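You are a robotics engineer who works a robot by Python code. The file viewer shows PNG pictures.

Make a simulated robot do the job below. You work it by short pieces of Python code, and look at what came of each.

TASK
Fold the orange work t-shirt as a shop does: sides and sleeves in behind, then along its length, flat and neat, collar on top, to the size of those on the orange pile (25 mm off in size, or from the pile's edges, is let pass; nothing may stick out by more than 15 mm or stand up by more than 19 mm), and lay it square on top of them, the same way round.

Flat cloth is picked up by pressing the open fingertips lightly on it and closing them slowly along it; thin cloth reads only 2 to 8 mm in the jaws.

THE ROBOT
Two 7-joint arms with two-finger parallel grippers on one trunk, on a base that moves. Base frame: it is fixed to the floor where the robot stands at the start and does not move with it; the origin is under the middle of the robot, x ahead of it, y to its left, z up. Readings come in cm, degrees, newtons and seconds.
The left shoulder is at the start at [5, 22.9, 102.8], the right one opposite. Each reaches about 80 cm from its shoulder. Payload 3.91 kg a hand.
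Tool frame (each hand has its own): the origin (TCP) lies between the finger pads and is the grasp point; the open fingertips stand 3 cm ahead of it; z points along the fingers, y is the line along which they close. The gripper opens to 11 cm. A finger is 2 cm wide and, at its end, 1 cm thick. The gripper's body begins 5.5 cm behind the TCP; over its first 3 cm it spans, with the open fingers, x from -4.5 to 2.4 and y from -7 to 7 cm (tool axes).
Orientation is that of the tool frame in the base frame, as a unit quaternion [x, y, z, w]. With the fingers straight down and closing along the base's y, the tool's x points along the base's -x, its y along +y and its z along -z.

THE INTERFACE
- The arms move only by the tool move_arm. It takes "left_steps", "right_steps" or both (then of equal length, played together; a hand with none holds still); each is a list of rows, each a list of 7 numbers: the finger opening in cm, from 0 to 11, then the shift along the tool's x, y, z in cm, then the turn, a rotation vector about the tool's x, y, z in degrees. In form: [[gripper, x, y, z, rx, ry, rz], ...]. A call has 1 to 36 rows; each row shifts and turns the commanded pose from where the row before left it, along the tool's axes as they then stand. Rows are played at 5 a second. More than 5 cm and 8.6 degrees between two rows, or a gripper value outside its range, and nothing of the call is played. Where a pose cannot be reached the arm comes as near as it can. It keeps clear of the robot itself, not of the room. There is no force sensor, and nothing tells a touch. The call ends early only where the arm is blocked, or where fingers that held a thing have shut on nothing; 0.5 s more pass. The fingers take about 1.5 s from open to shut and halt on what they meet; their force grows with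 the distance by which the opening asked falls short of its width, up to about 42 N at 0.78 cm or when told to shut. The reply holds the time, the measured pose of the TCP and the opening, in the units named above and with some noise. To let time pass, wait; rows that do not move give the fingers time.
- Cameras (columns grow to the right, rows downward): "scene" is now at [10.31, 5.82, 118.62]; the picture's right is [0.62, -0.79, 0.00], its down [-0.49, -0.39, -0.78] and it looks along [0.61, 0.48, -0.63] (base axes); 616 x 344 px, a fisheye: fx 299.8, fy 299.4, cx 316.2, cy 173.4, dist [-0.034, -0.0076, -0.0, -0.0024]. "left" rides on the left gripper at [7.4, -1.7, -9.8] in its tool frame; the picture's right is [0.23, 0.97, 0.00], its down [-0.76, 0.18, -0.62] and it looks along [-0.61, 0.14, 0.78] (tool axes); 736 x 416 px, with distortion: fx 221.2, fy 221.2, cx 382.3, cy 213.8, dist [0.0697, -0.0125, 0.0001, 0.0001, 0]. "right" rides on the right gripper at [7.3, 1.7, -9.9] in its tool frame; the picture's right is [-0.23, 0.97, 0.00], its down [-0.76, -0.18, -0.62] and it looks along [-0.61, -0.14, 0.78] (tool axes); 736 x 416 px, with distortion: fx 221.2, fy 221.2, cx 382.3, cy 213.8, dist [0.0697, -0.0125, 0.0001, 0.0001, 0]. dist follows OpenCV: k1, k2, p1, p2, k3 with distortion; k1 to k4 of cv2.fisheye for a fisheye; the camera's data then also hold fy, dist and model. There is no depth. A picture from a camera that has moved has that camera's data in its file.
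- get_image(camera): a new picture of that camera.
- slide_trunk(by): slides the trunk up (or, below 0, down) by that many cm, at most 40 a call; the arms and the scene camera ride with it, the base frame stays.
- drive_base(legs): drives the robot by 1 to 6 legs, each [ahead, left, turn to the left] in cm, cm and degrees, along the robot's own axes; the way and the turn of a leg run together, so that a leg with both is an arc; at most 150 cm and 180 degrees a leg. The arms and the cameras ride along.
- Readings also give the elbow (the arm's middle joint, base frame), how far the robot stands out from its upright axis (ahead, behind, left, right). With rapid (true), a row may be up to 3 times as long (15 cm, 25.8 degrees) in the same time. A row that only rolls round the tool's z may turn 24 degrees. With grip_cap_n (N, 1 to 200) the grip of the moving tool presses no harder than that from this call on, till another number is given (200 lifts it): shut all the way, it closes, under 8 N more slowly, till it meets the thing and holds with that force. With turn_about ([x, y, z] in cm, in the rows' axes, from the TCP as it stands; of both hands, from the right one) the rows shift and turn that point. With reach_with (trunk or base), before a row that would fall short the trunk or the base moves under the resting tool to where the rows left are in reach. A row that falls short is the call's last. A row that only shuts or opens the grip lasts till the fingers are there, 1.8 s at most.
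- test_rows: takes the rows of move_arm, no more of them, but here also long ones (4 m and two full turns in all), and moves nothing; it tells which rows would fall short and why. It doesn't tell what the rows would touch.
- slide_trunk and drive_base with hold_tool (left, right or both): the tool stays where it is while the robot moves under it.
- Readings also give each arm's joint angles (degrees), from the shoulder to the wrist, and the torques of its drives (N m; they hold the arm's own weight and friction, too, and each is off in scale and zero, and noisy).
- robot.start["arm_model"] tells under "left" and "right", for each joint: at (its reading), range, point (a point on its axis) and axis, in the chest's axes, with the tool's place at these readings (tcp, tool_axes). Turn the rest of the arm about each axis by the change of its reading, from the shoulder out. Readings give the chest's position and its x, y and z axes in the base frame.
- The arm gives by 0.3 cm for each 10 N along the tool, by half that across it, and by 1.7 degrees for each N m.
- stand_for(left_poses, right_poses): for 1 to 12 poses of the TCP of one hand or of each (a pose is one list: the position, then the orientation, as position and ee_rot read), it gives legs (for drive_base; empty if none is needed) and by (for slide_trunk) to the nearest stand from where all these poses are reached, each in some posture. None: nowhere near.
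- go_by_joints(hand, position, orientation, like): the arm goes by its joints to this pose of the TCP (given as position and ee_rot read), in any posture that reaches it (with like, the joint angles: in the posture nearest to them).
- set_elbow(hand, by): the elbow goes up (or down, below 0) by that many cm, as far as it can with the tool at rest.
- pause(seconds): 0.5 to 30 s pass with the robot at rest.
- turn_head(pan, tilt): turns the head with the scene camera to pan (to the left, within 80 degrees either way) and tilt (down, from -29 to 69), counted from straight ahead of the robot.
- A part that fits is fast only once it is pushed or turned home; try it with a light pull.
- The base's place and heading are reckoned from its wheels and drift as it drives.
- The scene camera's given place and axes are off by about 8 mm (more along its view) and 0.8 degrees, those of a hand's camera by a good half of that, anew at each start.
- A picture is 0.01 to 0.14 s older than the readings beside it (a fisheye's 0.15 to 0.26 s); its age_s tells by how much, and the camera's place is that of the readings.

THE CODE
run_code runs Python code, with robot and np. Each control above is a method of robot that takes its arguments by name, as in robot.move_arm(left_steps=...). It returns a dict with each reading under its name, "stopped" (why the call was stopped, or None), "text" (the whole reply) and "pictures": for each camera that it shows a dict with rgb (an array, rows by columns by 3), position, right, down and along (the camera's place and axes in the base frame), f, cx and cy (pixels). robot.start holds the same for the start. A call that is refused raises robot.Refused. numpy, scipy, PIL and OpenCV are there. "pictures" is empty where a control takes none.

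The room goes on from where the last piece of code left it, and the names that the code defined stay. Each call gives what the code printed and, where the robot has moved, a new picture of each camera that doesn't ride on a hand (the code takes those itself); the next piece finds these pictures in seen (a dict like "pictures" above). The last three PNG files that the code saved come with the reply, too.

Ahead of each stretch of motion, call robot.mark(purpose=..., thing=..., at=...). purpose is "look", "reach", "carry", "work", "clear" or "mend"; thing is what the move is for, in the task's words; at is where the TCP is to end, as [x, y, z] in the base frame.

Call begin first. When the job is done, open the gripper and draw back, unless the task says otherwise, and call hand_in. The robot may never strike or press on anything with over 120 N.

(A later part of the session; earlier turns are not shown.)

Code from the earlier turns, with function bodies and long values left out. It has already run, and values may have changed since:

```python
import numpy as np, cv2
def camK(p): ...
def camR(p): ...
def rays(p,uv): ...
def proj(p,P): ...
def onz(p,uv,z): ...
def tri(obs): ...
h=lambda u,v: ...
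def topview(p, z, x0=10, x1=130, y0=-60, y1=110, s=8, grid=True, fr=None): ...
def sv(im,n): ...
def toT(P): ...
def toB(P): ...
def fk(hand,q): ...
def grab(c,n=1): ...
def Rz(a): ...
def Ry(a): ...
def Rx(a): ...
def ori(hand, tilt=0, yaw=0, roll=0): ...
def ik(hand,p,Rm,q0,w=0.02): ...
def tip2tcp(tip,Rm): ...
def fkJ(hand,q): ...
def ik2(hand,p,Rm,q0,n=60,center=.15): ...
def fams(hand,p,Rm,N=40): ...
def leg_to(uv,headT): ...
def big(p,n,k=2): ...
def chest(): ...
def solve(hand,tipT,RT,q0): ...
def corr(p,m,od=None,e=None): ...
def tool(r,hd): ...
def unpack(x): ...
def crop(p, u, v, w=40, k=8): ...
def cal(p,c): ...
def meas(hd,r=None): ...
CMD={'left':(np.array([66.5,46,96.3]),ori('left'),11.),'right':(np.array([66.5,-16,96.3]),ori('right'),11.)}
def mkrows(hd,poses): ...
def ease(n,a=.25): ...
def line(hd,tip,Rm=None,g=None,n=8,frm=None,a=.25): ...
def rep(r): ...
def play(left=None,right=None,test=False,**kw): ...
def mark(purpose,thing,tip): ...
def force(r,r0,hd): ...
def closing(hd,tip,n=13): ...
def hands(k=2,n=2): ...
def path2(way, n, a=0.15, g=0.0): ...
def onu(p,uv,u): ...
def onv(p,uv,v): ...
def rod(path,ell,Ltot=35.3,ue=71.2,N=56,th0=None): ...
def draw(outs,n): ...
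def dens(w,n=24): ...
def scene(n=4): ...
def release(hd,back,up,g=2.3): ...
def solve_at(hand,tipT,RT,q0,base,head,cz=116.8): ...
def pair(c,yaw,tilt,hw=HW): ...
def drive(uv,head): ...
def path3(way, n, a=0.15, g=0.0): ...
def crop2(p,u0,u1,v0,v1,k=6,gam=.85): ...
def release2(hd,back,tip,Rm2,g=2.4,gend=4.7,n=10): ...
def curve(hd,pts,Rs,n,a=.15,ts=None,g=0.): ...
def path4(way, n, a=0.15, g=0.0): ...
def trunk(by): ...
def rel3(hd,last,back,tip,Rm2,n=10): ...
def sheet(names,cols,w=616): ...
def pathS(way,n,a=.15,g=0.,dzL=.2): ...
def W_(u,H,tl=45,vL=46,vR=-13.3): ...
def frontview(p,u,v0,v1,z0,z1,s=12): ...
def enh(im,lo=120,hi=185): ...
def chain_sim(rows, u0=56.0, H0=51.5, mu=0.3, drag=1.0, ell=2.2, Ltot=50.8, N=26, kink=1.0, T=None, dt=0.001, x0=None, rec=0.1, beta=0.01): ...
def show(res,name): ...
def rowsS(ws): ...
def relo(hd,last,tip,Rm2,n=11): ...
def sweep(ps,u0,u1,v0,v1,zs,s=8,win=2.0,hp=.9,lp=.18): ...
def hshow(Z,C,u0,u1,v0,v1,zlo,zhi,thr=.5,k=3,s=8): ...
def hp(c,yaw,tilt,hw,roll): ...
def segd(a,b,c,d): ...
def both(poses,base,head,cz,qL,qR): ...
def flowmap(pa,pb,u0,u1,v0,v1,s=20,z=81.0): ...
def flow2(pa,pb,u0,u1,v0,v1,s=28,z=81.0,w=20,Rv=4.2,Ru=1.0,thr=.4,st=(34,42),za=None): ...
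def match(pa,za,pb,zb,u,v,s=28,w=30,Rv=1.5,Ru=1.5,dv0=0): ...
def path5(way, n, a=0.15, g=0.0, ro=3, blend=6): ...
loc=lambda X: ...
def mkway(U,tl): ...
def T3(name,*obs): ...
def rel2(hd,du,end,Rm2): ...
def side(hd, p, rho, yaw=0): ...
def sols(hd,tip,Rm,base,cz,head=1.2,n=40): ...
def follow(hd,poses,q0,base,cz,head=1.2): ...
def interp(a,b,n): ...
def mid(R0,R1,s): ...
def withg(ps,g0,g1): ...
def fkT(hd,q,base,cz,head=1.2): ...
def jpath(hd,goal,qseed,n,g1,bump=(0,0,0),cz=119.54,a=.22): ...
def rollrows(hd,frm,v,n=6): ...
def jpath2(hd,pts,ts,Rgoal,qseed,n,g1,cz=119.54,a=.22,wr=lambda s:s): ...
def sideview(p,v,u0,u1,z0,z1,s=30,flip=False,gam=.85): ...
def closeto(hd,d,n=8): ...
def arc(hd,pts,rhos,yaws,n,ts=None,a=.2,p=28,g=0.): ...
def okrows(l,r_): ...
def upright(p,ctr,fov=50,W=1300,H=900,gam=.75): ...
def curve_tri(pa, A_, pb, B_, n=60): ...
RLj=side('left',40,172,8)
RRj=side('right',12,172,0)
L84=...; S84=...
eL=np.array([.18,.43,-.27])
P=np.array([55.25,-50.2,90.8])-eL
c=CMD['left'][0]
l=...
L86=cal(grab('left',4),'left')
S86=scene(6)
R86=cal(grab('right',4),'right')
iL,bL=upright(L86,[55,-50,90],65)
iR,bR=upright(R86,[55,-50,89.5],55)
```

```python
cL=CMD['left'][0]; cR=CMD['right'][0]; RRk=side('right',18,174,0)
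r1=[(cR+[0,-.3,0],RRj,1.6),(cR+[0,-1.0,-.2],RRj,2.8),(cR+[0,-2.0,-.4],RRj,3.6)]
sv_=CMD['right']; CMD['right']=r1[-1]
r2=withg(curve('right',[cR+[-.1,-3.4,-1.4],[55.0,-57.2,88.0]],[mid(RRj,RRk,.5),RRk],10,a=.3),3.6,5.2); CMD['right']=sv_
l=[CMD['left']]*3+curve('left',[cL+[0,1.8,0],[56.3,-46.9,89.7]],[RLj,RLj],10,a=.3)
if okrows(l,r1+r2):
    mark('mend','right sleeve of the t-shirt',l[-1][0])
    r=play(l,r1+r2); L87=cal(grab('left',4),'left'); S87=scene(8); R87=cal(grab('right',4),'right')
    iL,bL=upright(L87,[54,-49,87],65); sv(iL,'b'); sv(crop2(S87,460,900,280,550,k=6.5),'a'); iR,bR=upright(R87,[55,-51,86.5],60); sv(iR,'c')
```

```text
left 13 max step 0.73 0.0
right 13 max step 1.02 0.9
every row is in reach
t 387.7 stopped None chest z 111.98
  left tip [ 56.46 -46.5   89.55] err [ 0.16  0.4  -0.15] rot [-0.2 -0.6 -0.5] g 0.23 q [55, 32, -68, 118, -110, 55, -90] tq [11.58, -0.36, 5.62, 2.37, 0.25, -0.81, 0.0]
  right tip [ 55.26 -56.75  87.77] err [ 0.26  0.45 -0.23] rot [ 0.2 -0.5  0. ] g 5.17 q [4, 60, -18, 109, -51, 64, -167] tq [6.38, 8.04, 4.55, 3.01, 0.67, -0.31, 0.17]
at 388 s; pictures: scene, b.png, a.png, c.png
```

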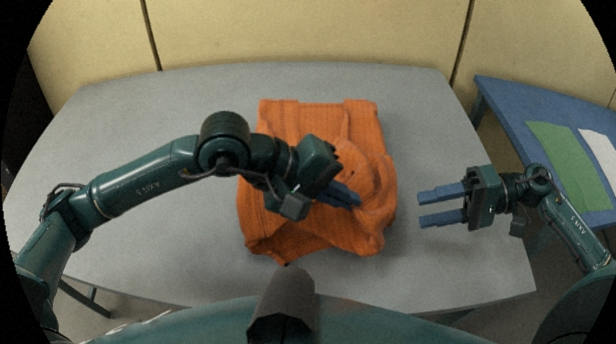

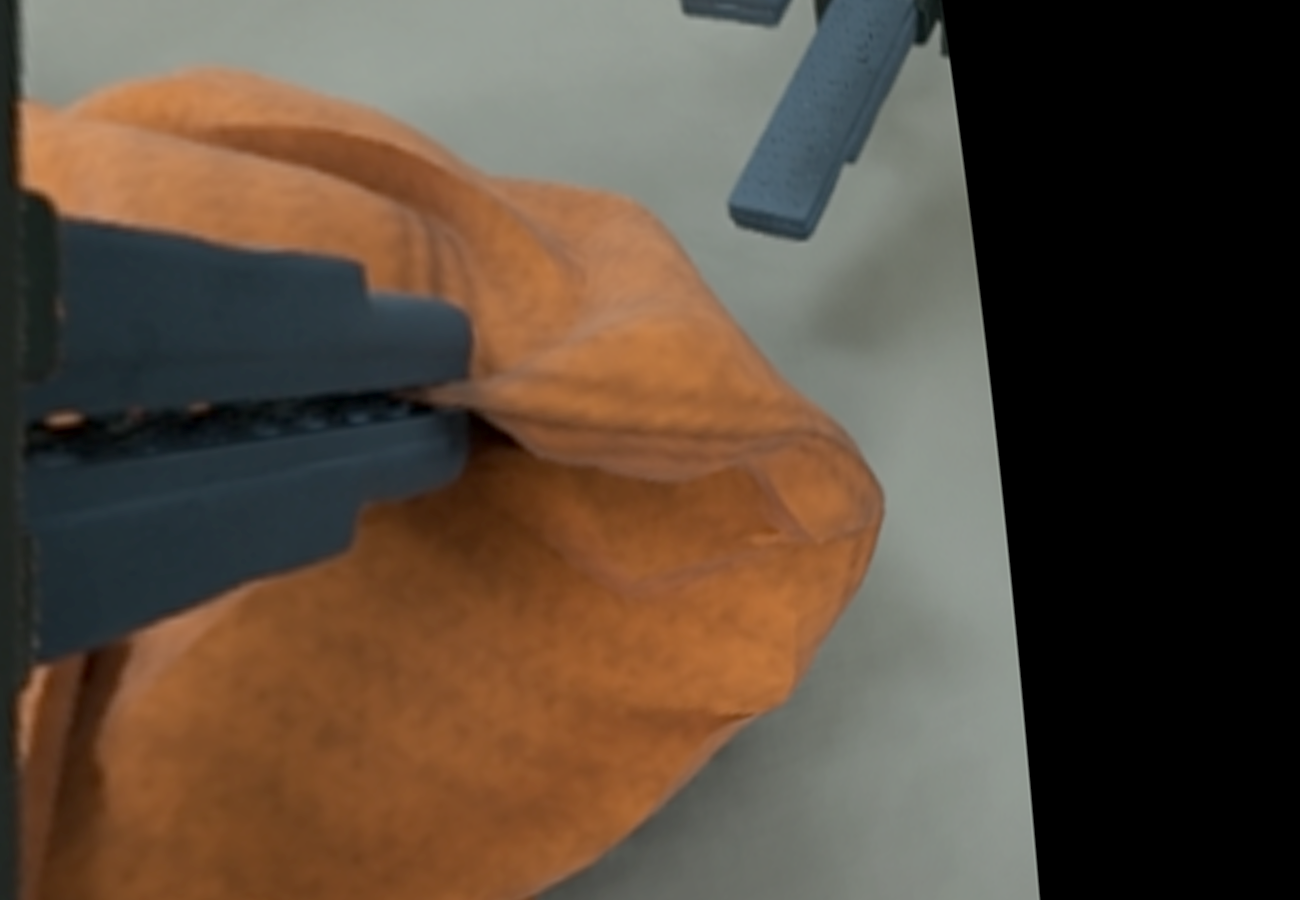

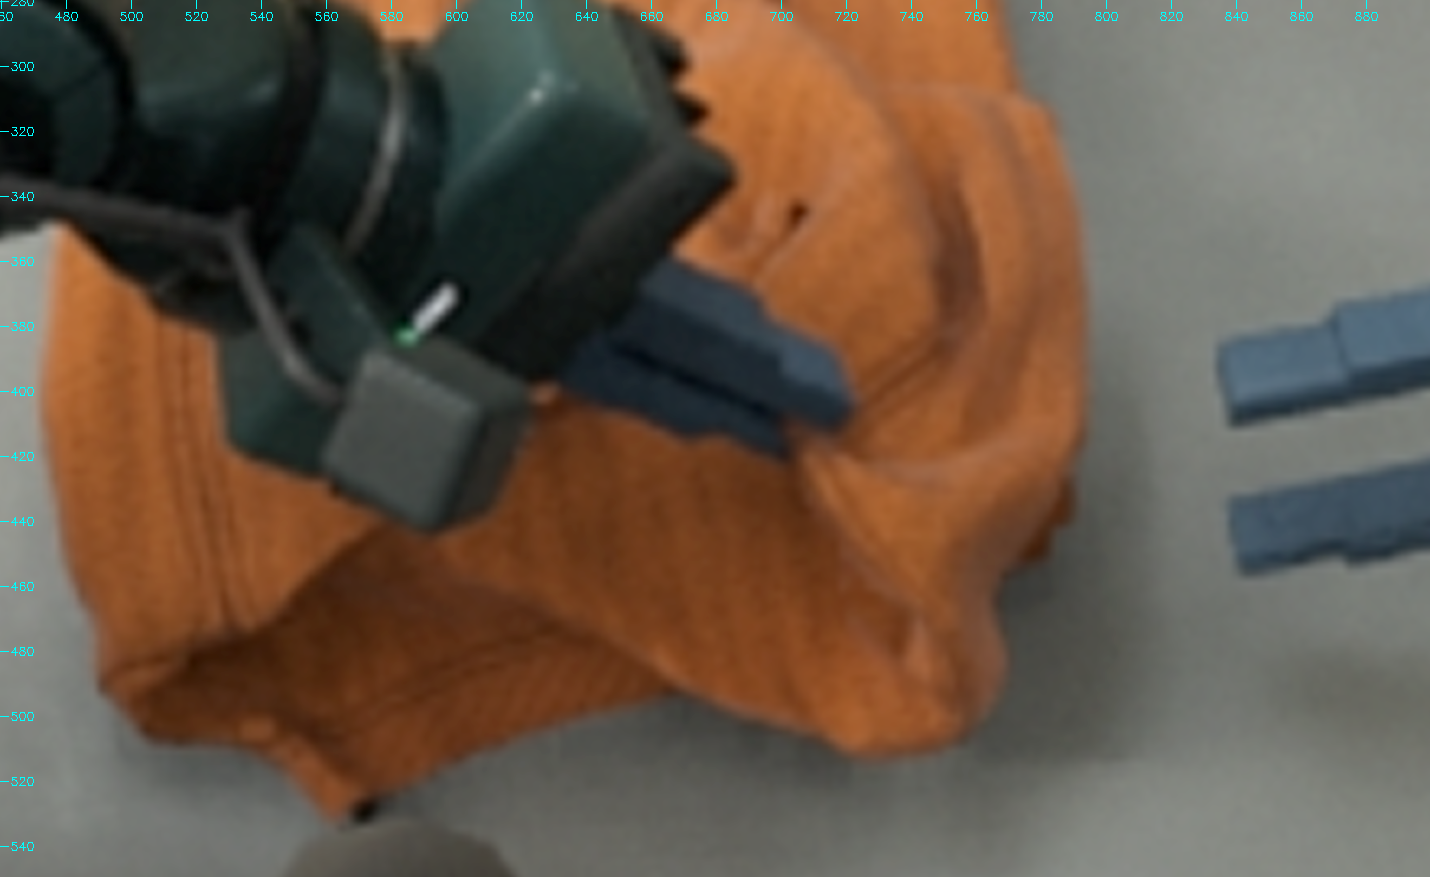

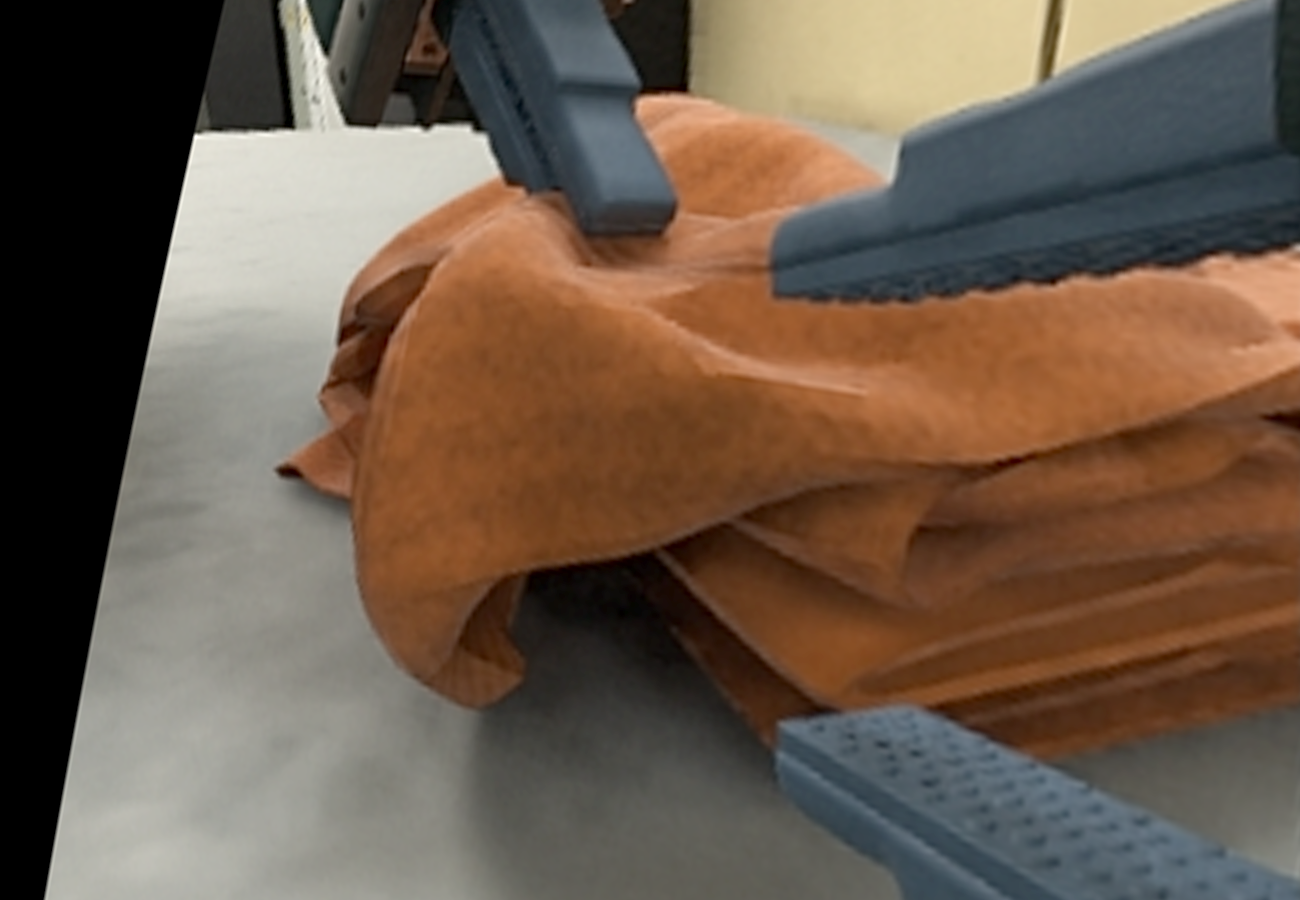

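```python
silS=[(755,505),(768,490),(768,470),(770,457),(780,445),(792,425),(794,390),(792,360),(786,325)]
for o in curve_tri(R87,[bR(*q) for q in [(420,590),(520,572),(620,555),(720,520),(820,485),(920,465),(1020,455),(1150,425)]],S87,silS): print('wall bottom',o)
T3('old crease end',(R87,bR(862,392)),(L87,bL(620,197)))
T3('old crease mid',(R87,bR(700,355)),(L87,bL(650,300)))
T3('seam outer',(S87,(760,500)),(L87,bL(884,505)),(R87,bR(368,420)))
T3('seam low',(S87,(725,511)),(L87,bL(790,700)),(R87,bR(365,590)))
sv(sideview(R87,-51.5,46,66,78,94,s=55),'a'); print(toT(R87['position']))
```

```text
wall bottom ([50.9, -50.8, 84.5], 0.0)
wall bottom ([52.5, -51.4, 84.8], 0.0)
wall bottom ([54.2, -51.7, 84.9], 0.0)
wall bottom ([55.5, -52.9, 85.9], 0.01)
wall bottom ([56.9, -53.6, 86.6], 0.03)
wall bottom ([58.5, -53.9, 86.8], 0.01)
wall bottom ([60.3, -54.2, 86.8], 0.02)
wall bottom ([62.8, -54.4, 87.1], 0.01)
old crease end [ 57.2 -54.   88.1] [0.18, 0.18]
old crease mid [ 55.4 -51.5  88.1] [0.32, 0.32]
seam outer [ 50.  -49.9  86.9] [0.66, 0.3, 0.5]
seam low [ 50.4 -48.   83.1] [0.11, 0.31, 0.23]
[ 48.35 -68.06  93.71]
at 388 s; pictures: a.png
```

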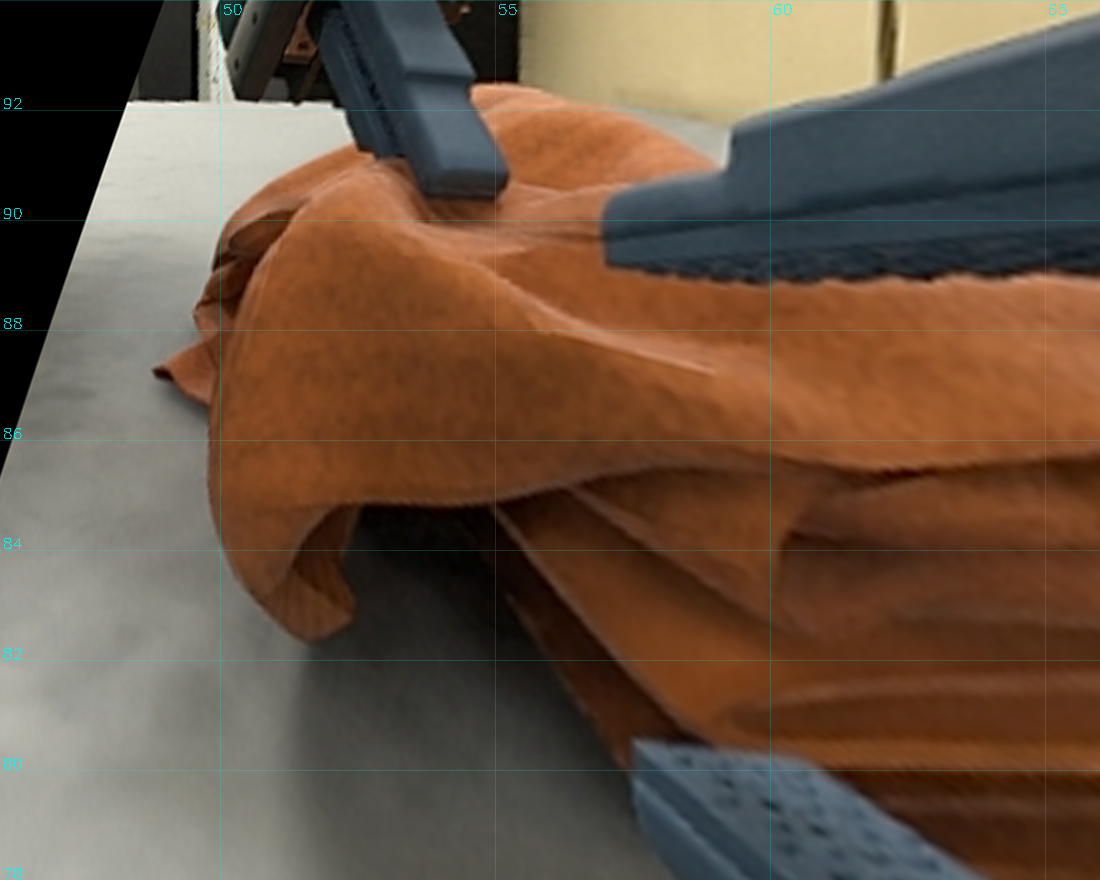

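```python
eR=np.array([.24,.45,-.23]); RRl=side('right',17,172,0); P=np.array([53.9,-48.6,87.35])-eR
r_=curve('right',[P+[.2,-5,.1],P],[RRl,RRl],10,a=.28,ts=[0,.4,1]); r_=[(a,b,6.4) for a,b,_ in r_]
if okrows(None,r_):
    mark('mend','orange work t-shirt',P)
    r=play(None,r_); L88=cal(grab('left',4),'left'); S88=scene(8); R88=cal(grab('right',4),'right')
    iL,bL=upright(L88,[54,-49,87],65); sv(iL,'b'); sv(crop2(S88,560,900,300,550,k=8),'a'); iR,bR=upright(R88,[54,-50,86.5],70); sv(iR,'c')
```

```text
right 10 max step 1.16 0.77
every row is in reach
t 390.0 stopped None chest z 111.98
  left tip [ 56.47 -46.52  89.56] err [ 0.17  0.38 -0.14] rot [-0.2 -0.6 -0.5] g 0.23 q [55, 32, -68, 118, -110, 55, -90] tq [11.78, -0.28, 5.63, 2.27, 0.2, -0.78, -0.02]
  right tip [ 53.86 -48.58  87.34] err [ 0.2   0.47 -0.24] rot [ 0.2 -0.9  0.2] g 6.37 q [9, 53, -28, 116, -63, 55, -156] tq [6.2, 5.49, 4.05, 3.38, 0.62, -0.43, 0.14]
at 390 s; pictures: scene, b.png, a.png, c.png
```

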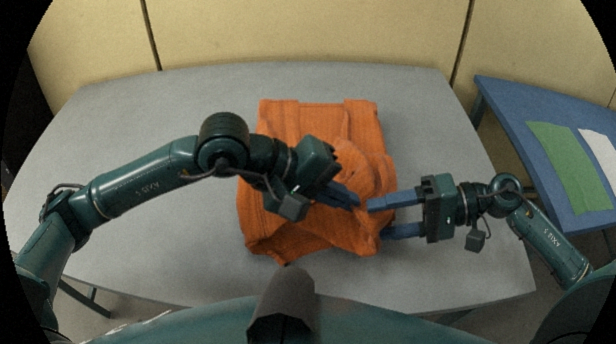

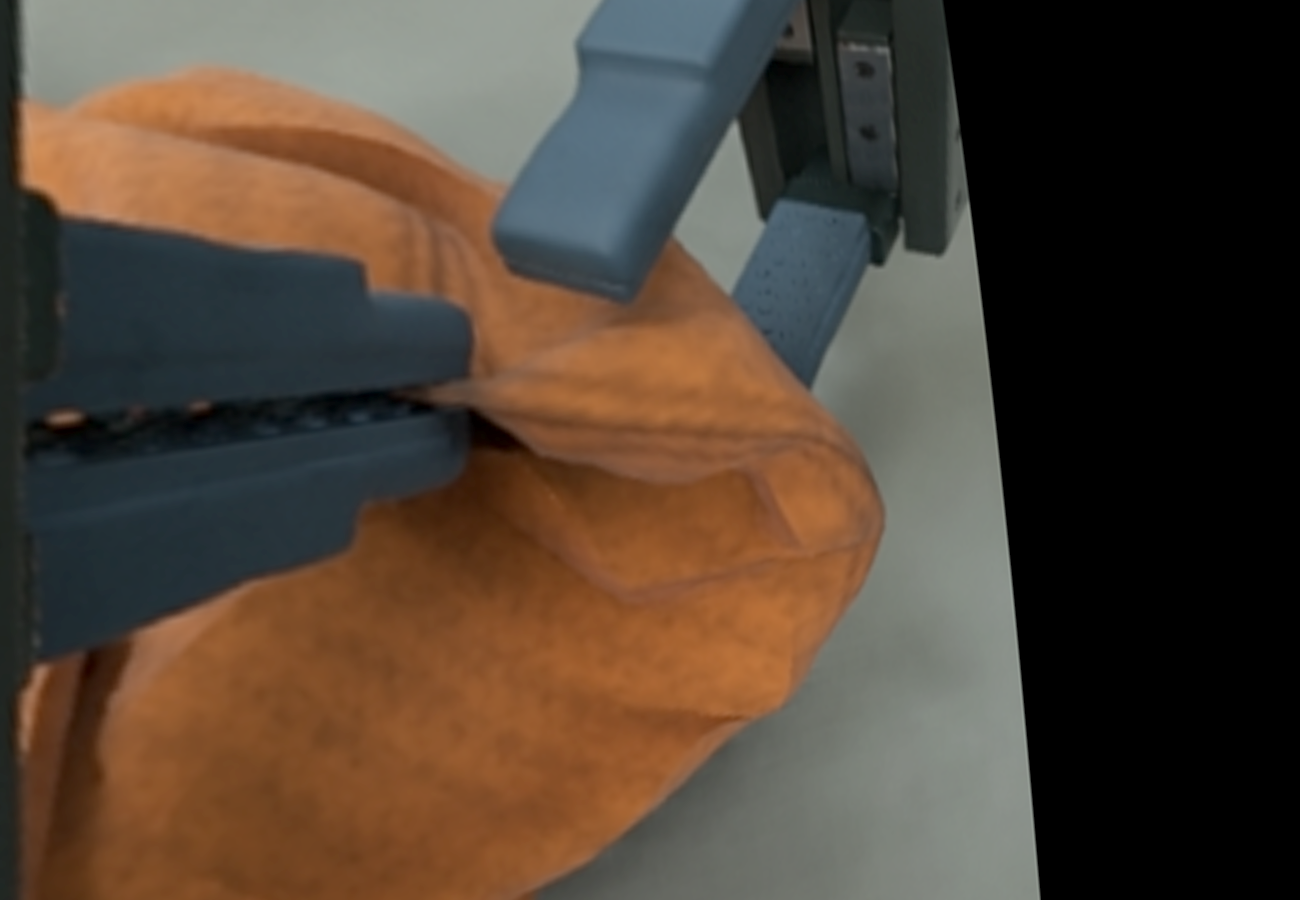

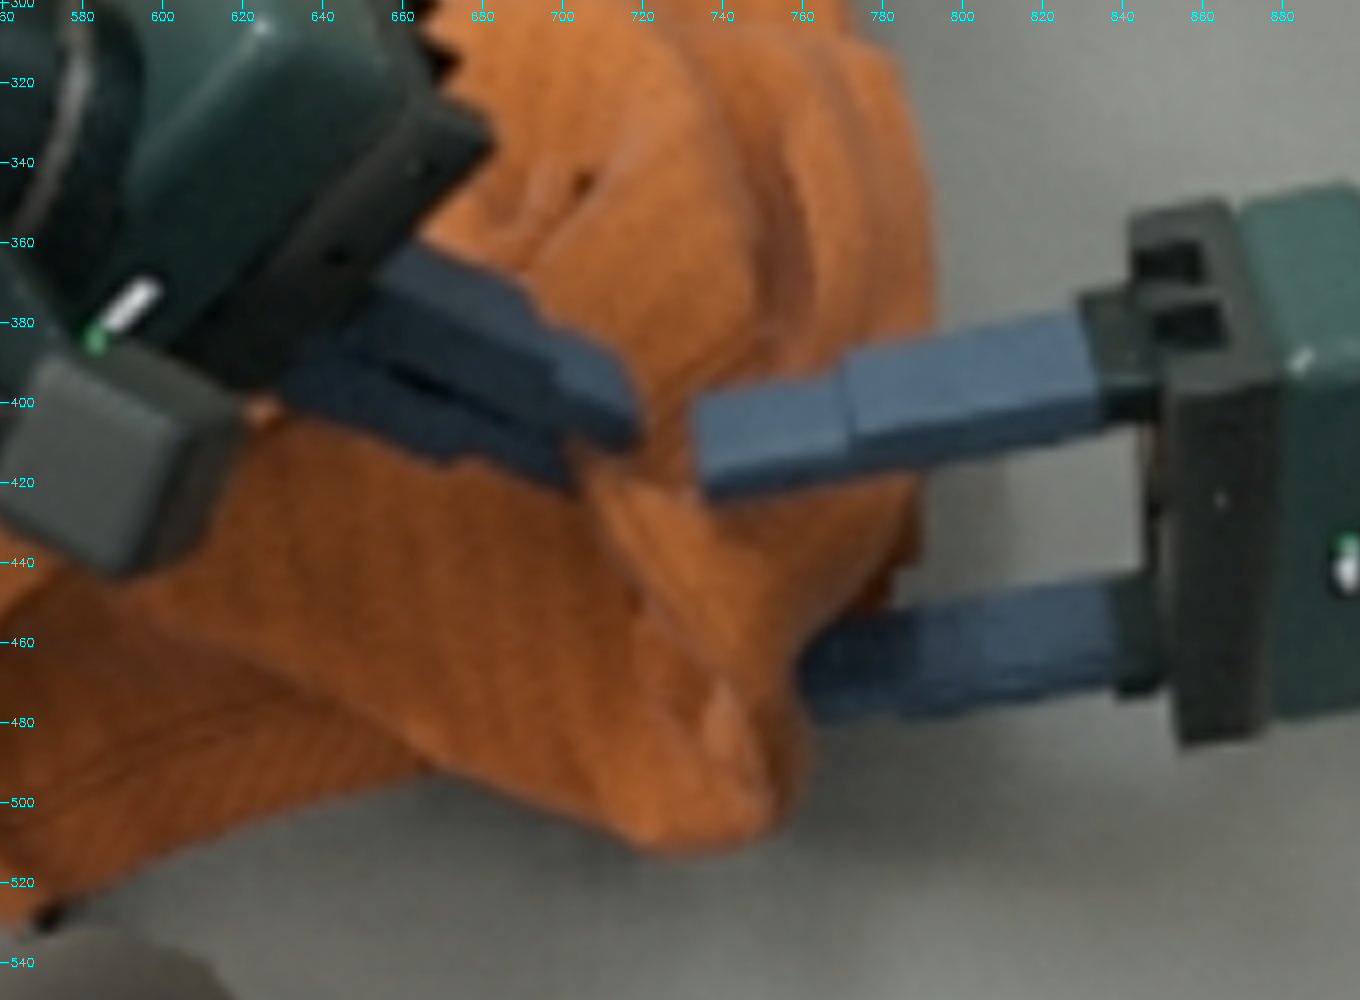

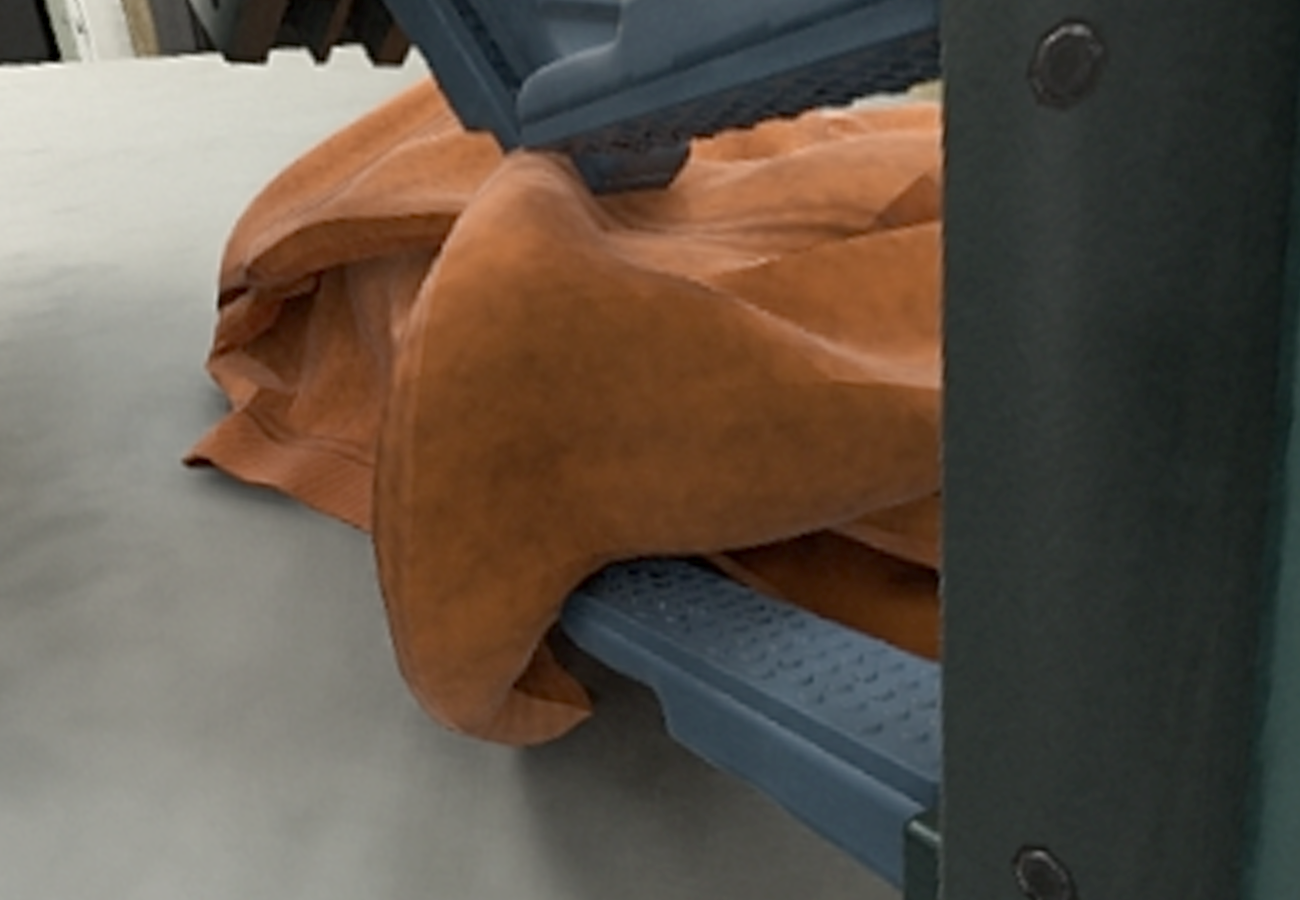

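```python
cL=CMD['left'][0]; cR=CMD['right'][0]
gs=[5.6,4.8,4.0,3.2,2.4,1.6,.8,0.,0.]; s=np.array([.12,.28,.45,.62,.8,.95,1,1,1]); s2=np.array([.25,.5,.7,.85,.95,1,1,1,1])
l=[(cL+np.array([-.2,1.7,-.7])*a,RLj,0.) for a in s]; r_=[(cR+np.array([0,.1,1.0])*a,RRl,g) for a,g in zip(s2,gs)]
r=play(l,r_); L89=cal(grab('left',4),'left'); S89=scene(8); R89=cal(grab('right',4),'right')
iL,bL=upright(L89,[54,-48,87],65); sv(iL,'b'); sv(crop2(S89,560,900,300,550,k=8),'a'); iR,bR=upright(R89,[53,-49,87],70); sv(iR,'c')
```

```text
t 392.7 stopped None chest z 111.98
  left tip [ 56.23 -44.78  88.89] err [ 0.13  0.42 -0.11] rot [-0.2 -0.6 -0.5] g 0.23 q [53, 35, -67, 120, -108, 54, -93] tq [11.35, -0.35, 5.68, 2.4, 0.22, -0.76, 0.01]
  right tip [ 53.84 -48.54  88.31] err [ 0.18  0.41 -0.27] rot [ 0.2 -0.9  0.2] g 0.34 q [10, 53, -27, 117, -63, 55, -154] tq [5.72, 5.43, 4.37, 3.21, 0.62, -0.36, 0.1]
at 393 s; pictures: scene, b.png, a.png, c.png
```

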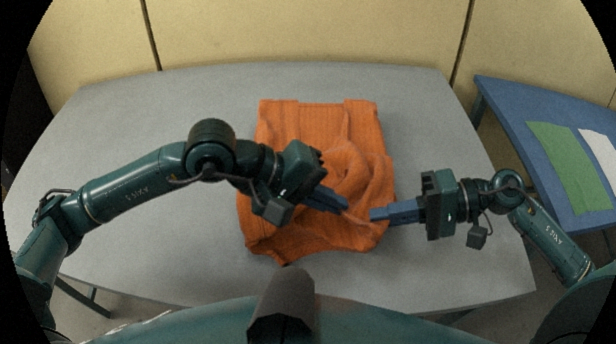

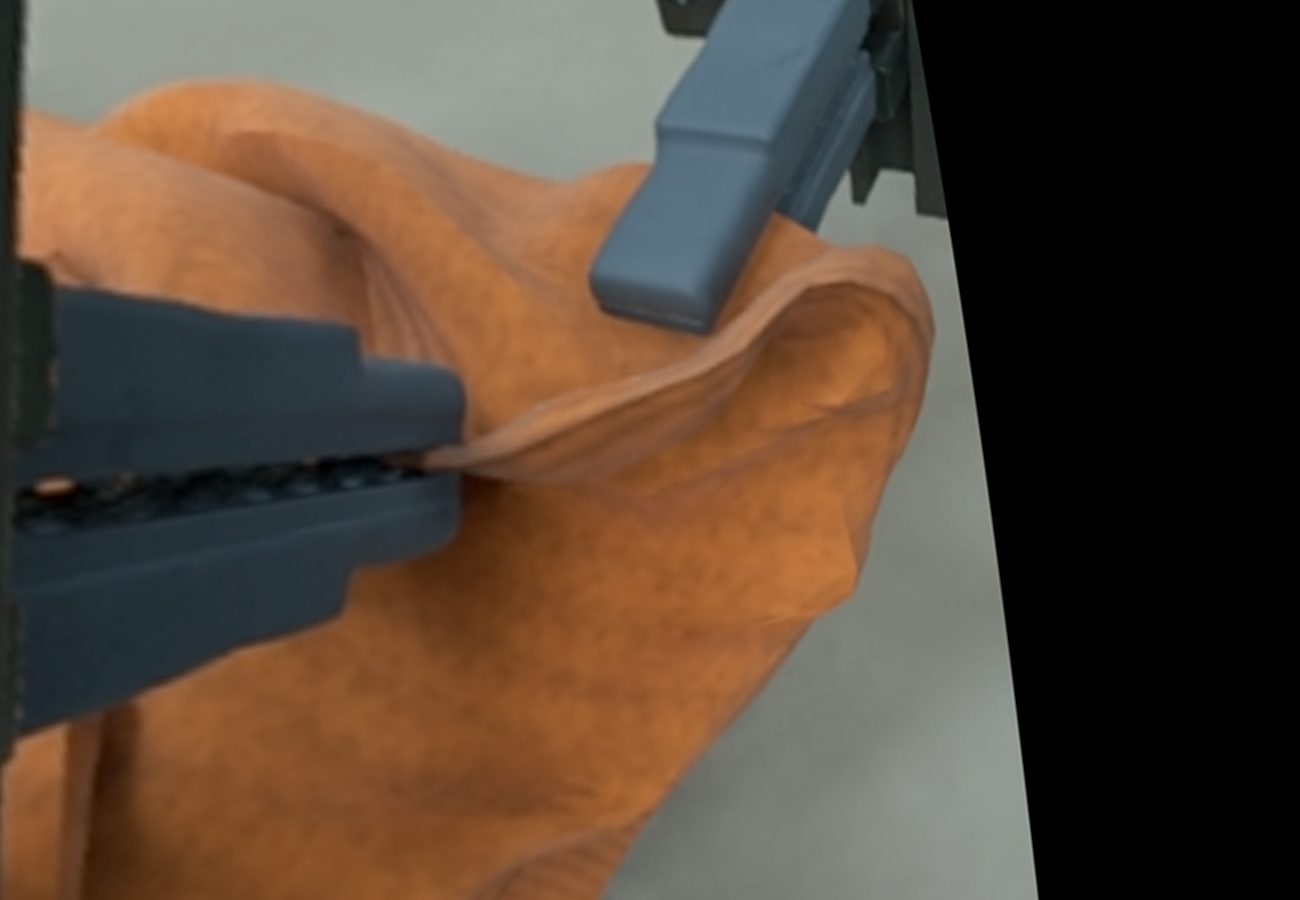

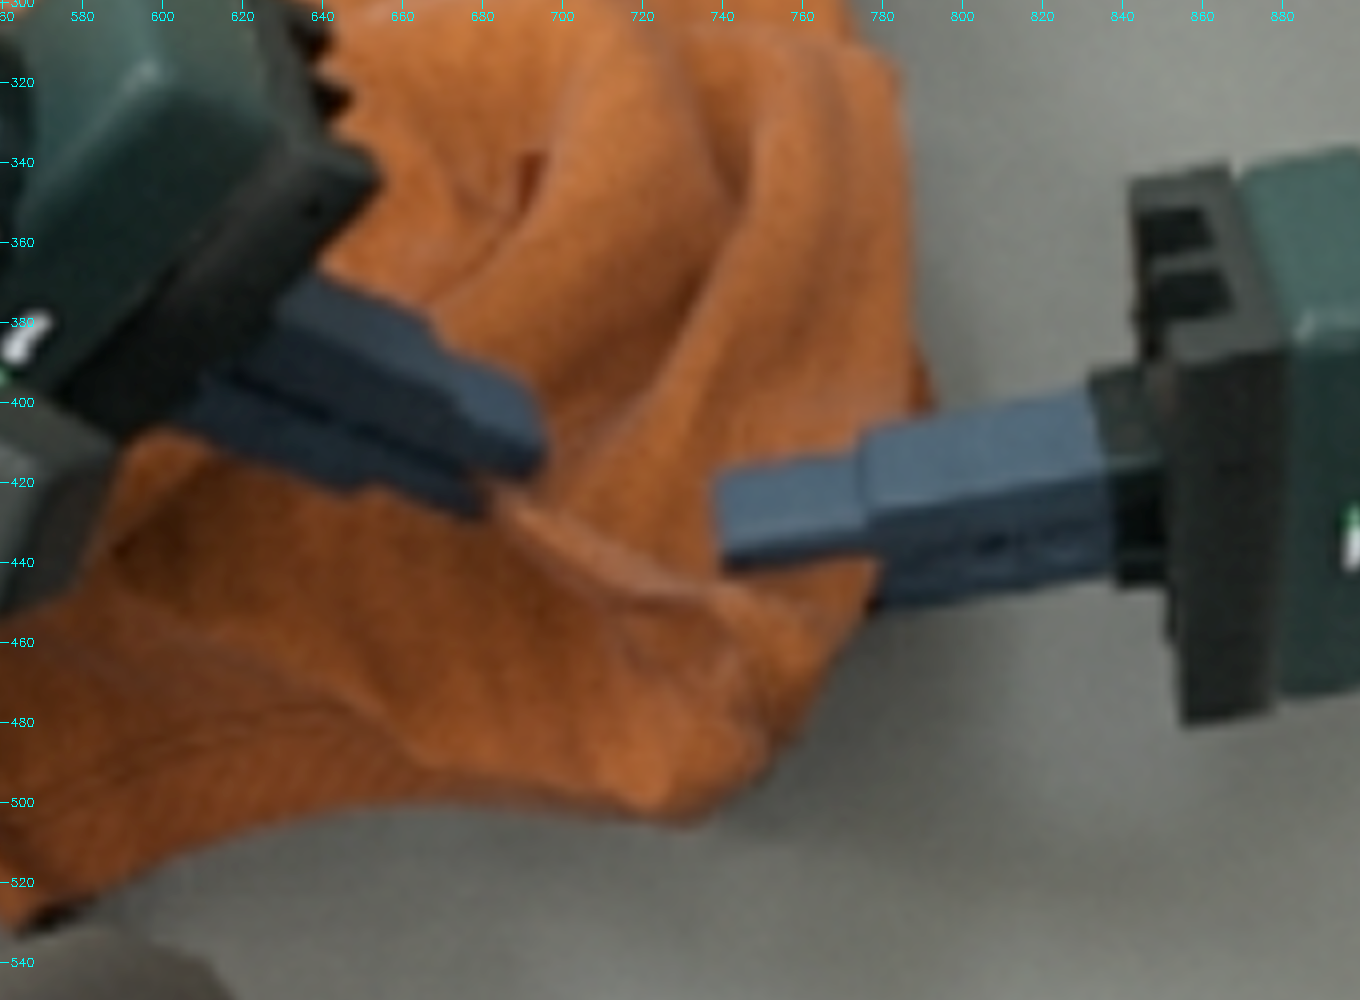

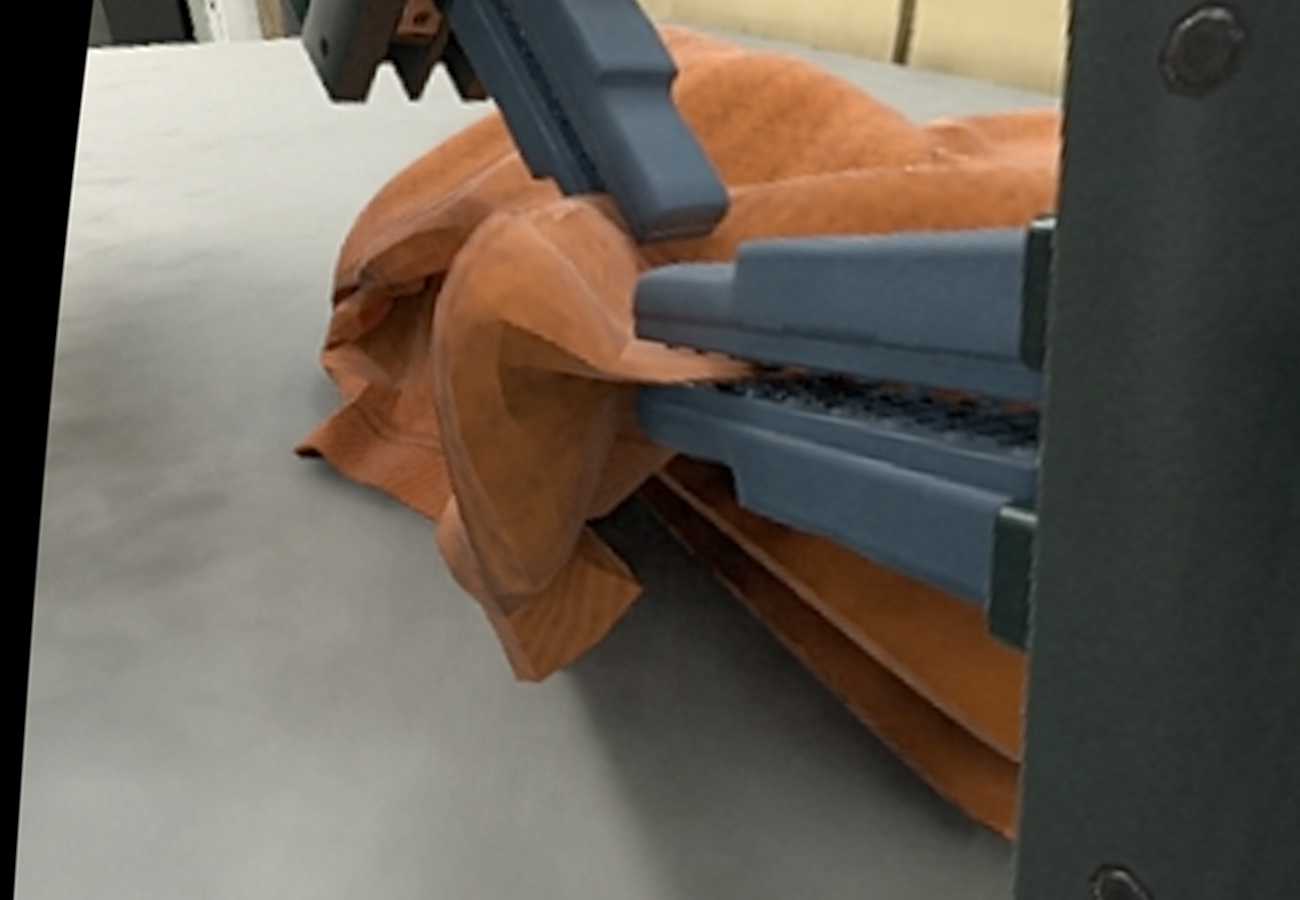

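```python
S90=scene(6); L90,R90=hands(2,3)
sv(crop2(S90,300,960,150,688,4),'s')
```

```text
at 393 s; pictures: l.png, r.png, s.png
```

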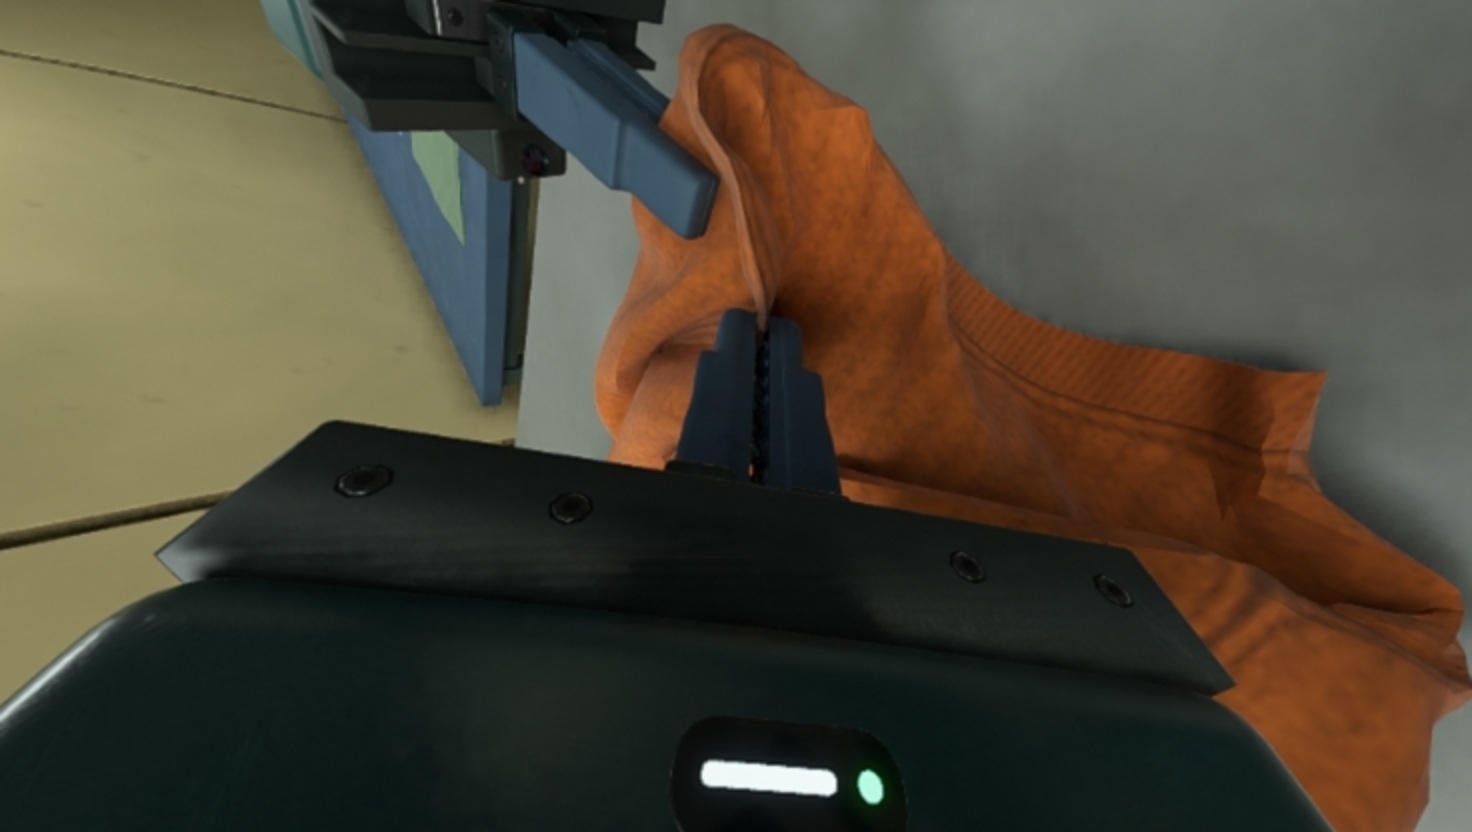

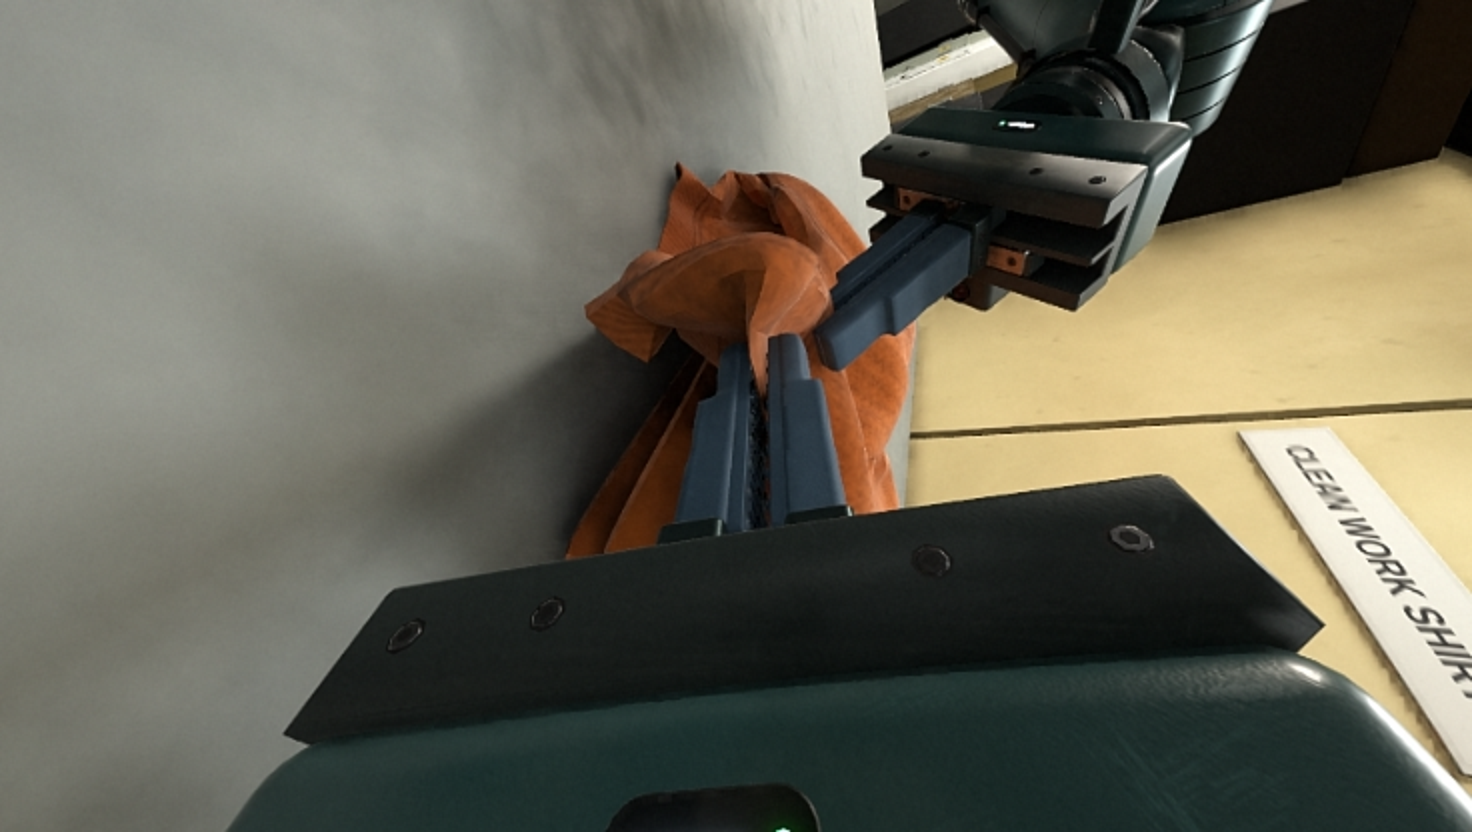

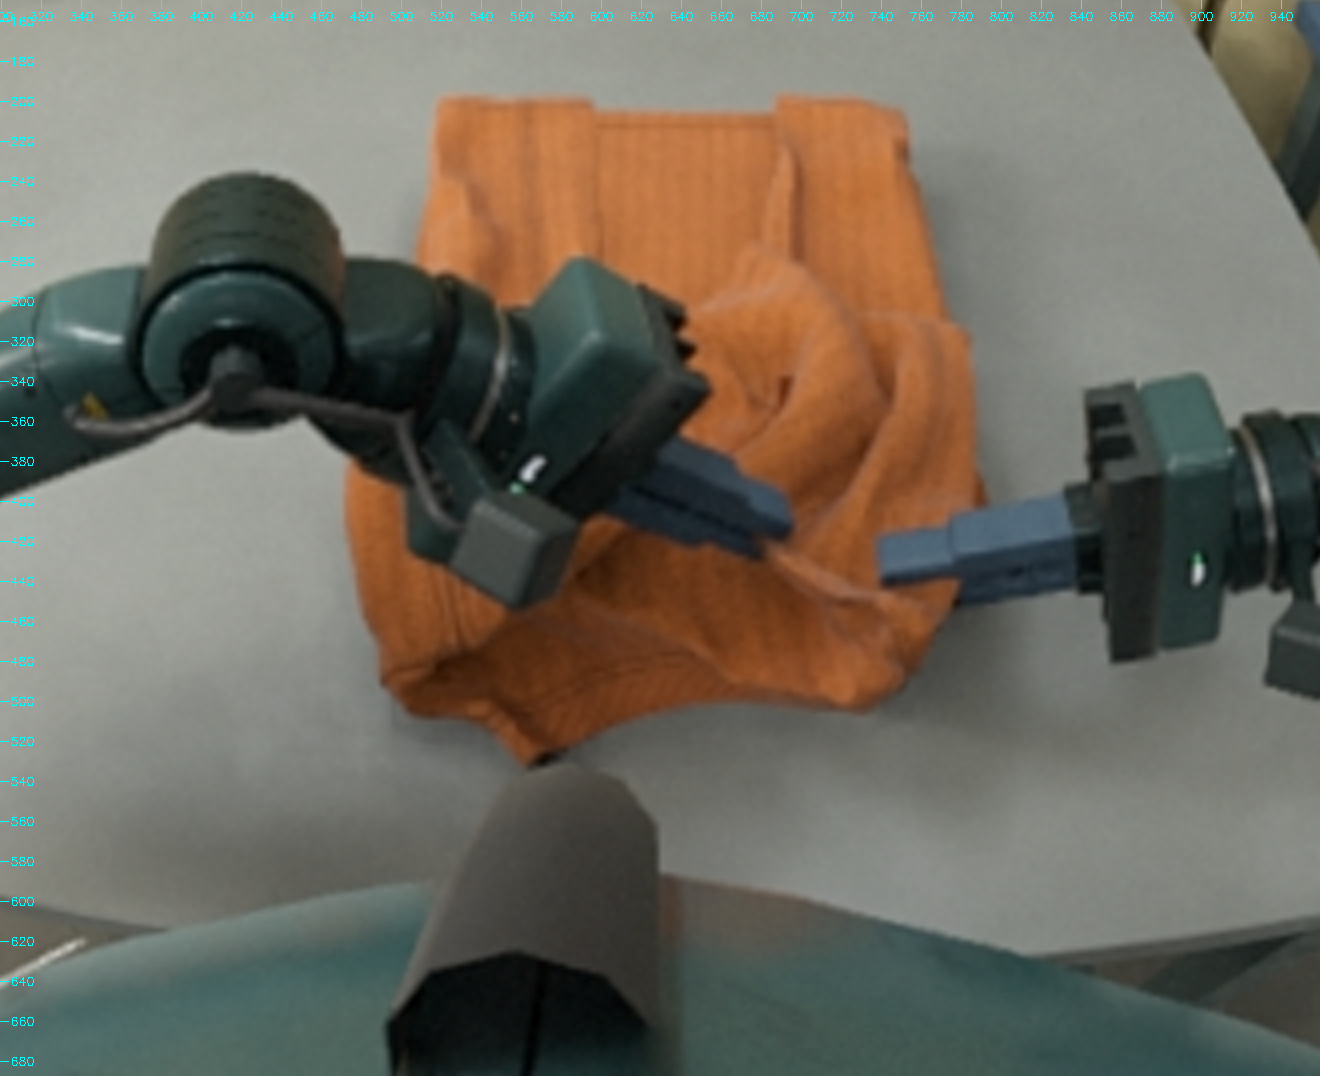

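```python
tl,Rl_,_=CMD['left']; tr,Rr_,_=CMD['right']
d=np.array([0,-2.6,0.])
l1=line('left',tl+d,n=5); r1=line('right',tr+d,n=5)
save=dict(CMD)
CMD['left']=l1[-1]
l2=line('left',tl+d+[-1.2,0.3,0.2],g=2.2,n=4)
l2=[(p[0],p[1],2.2) for p in l2]
CMD['left']=l2[-1]
RLp=side('left',24,174,0); PRE=np.array([55.2,-22.0,86.2])
l3=curve('left',[(52.2,-46.3,90.3),(52.0,-38,93),(53.6,-26,91.5),PRE],[Rl_,mid(Rl_,RLp,.4),mid(Rl_,RLp,.85),RLp],16,ts=[0,.2,.45,.78,1],g=2.2)
l3=withg(l3,2.2,4.5)
CMD.update(save)
L_=l1+l2+l3; R_=r1+[r1[-1]]*(len(l2)+len(l3))
print(okrows(L_,R_))
```

```text
left 25 max step 3.06 2.16
right 25 max step 0.68 0.0
every row is in reach
True
at 393 s; pictures: scene
```

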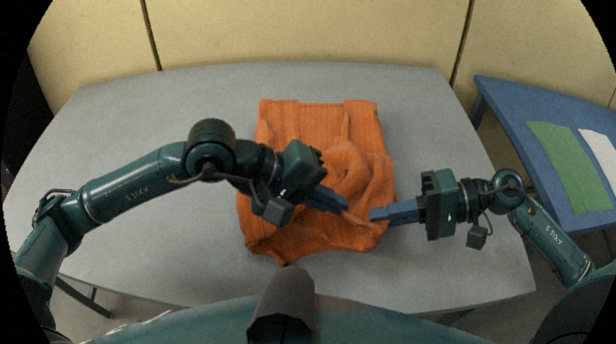

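```python
mark('work','orange work t-shirt',tr+d)
play(l1,r1)
S91=scene(6); L91,R91=hands(2,3)
sv(crop2(S91,400,900,170,580,5),'s')
```

```text
t 394.1 stopped None chest z 111.98
  left tip [ 56.31 -47.41  88.85] err [ 0.21  0.39 -0.15] rot [-0.2 -0.6 -0.5] g 0.23 q [54, 30, -68, 117, -112, 54, -90] tq [11.71, -0.44, 5.67, 2.54, 0.2, -0.85, -0.02]
  right tip [ 53.88 -51.11  88.33] err [ 0.22  0.44 -0.25] rot [ 0.2 -0.8  0.3] g 0.34 q [7, 56, -23, 116, -58, 57, -158] tq [5.45, 6.87, 4.57, 2.86, 0.7, -0.27, 0.07]
at 394 s; pictures: scene, l.png, r.png, s.png
```

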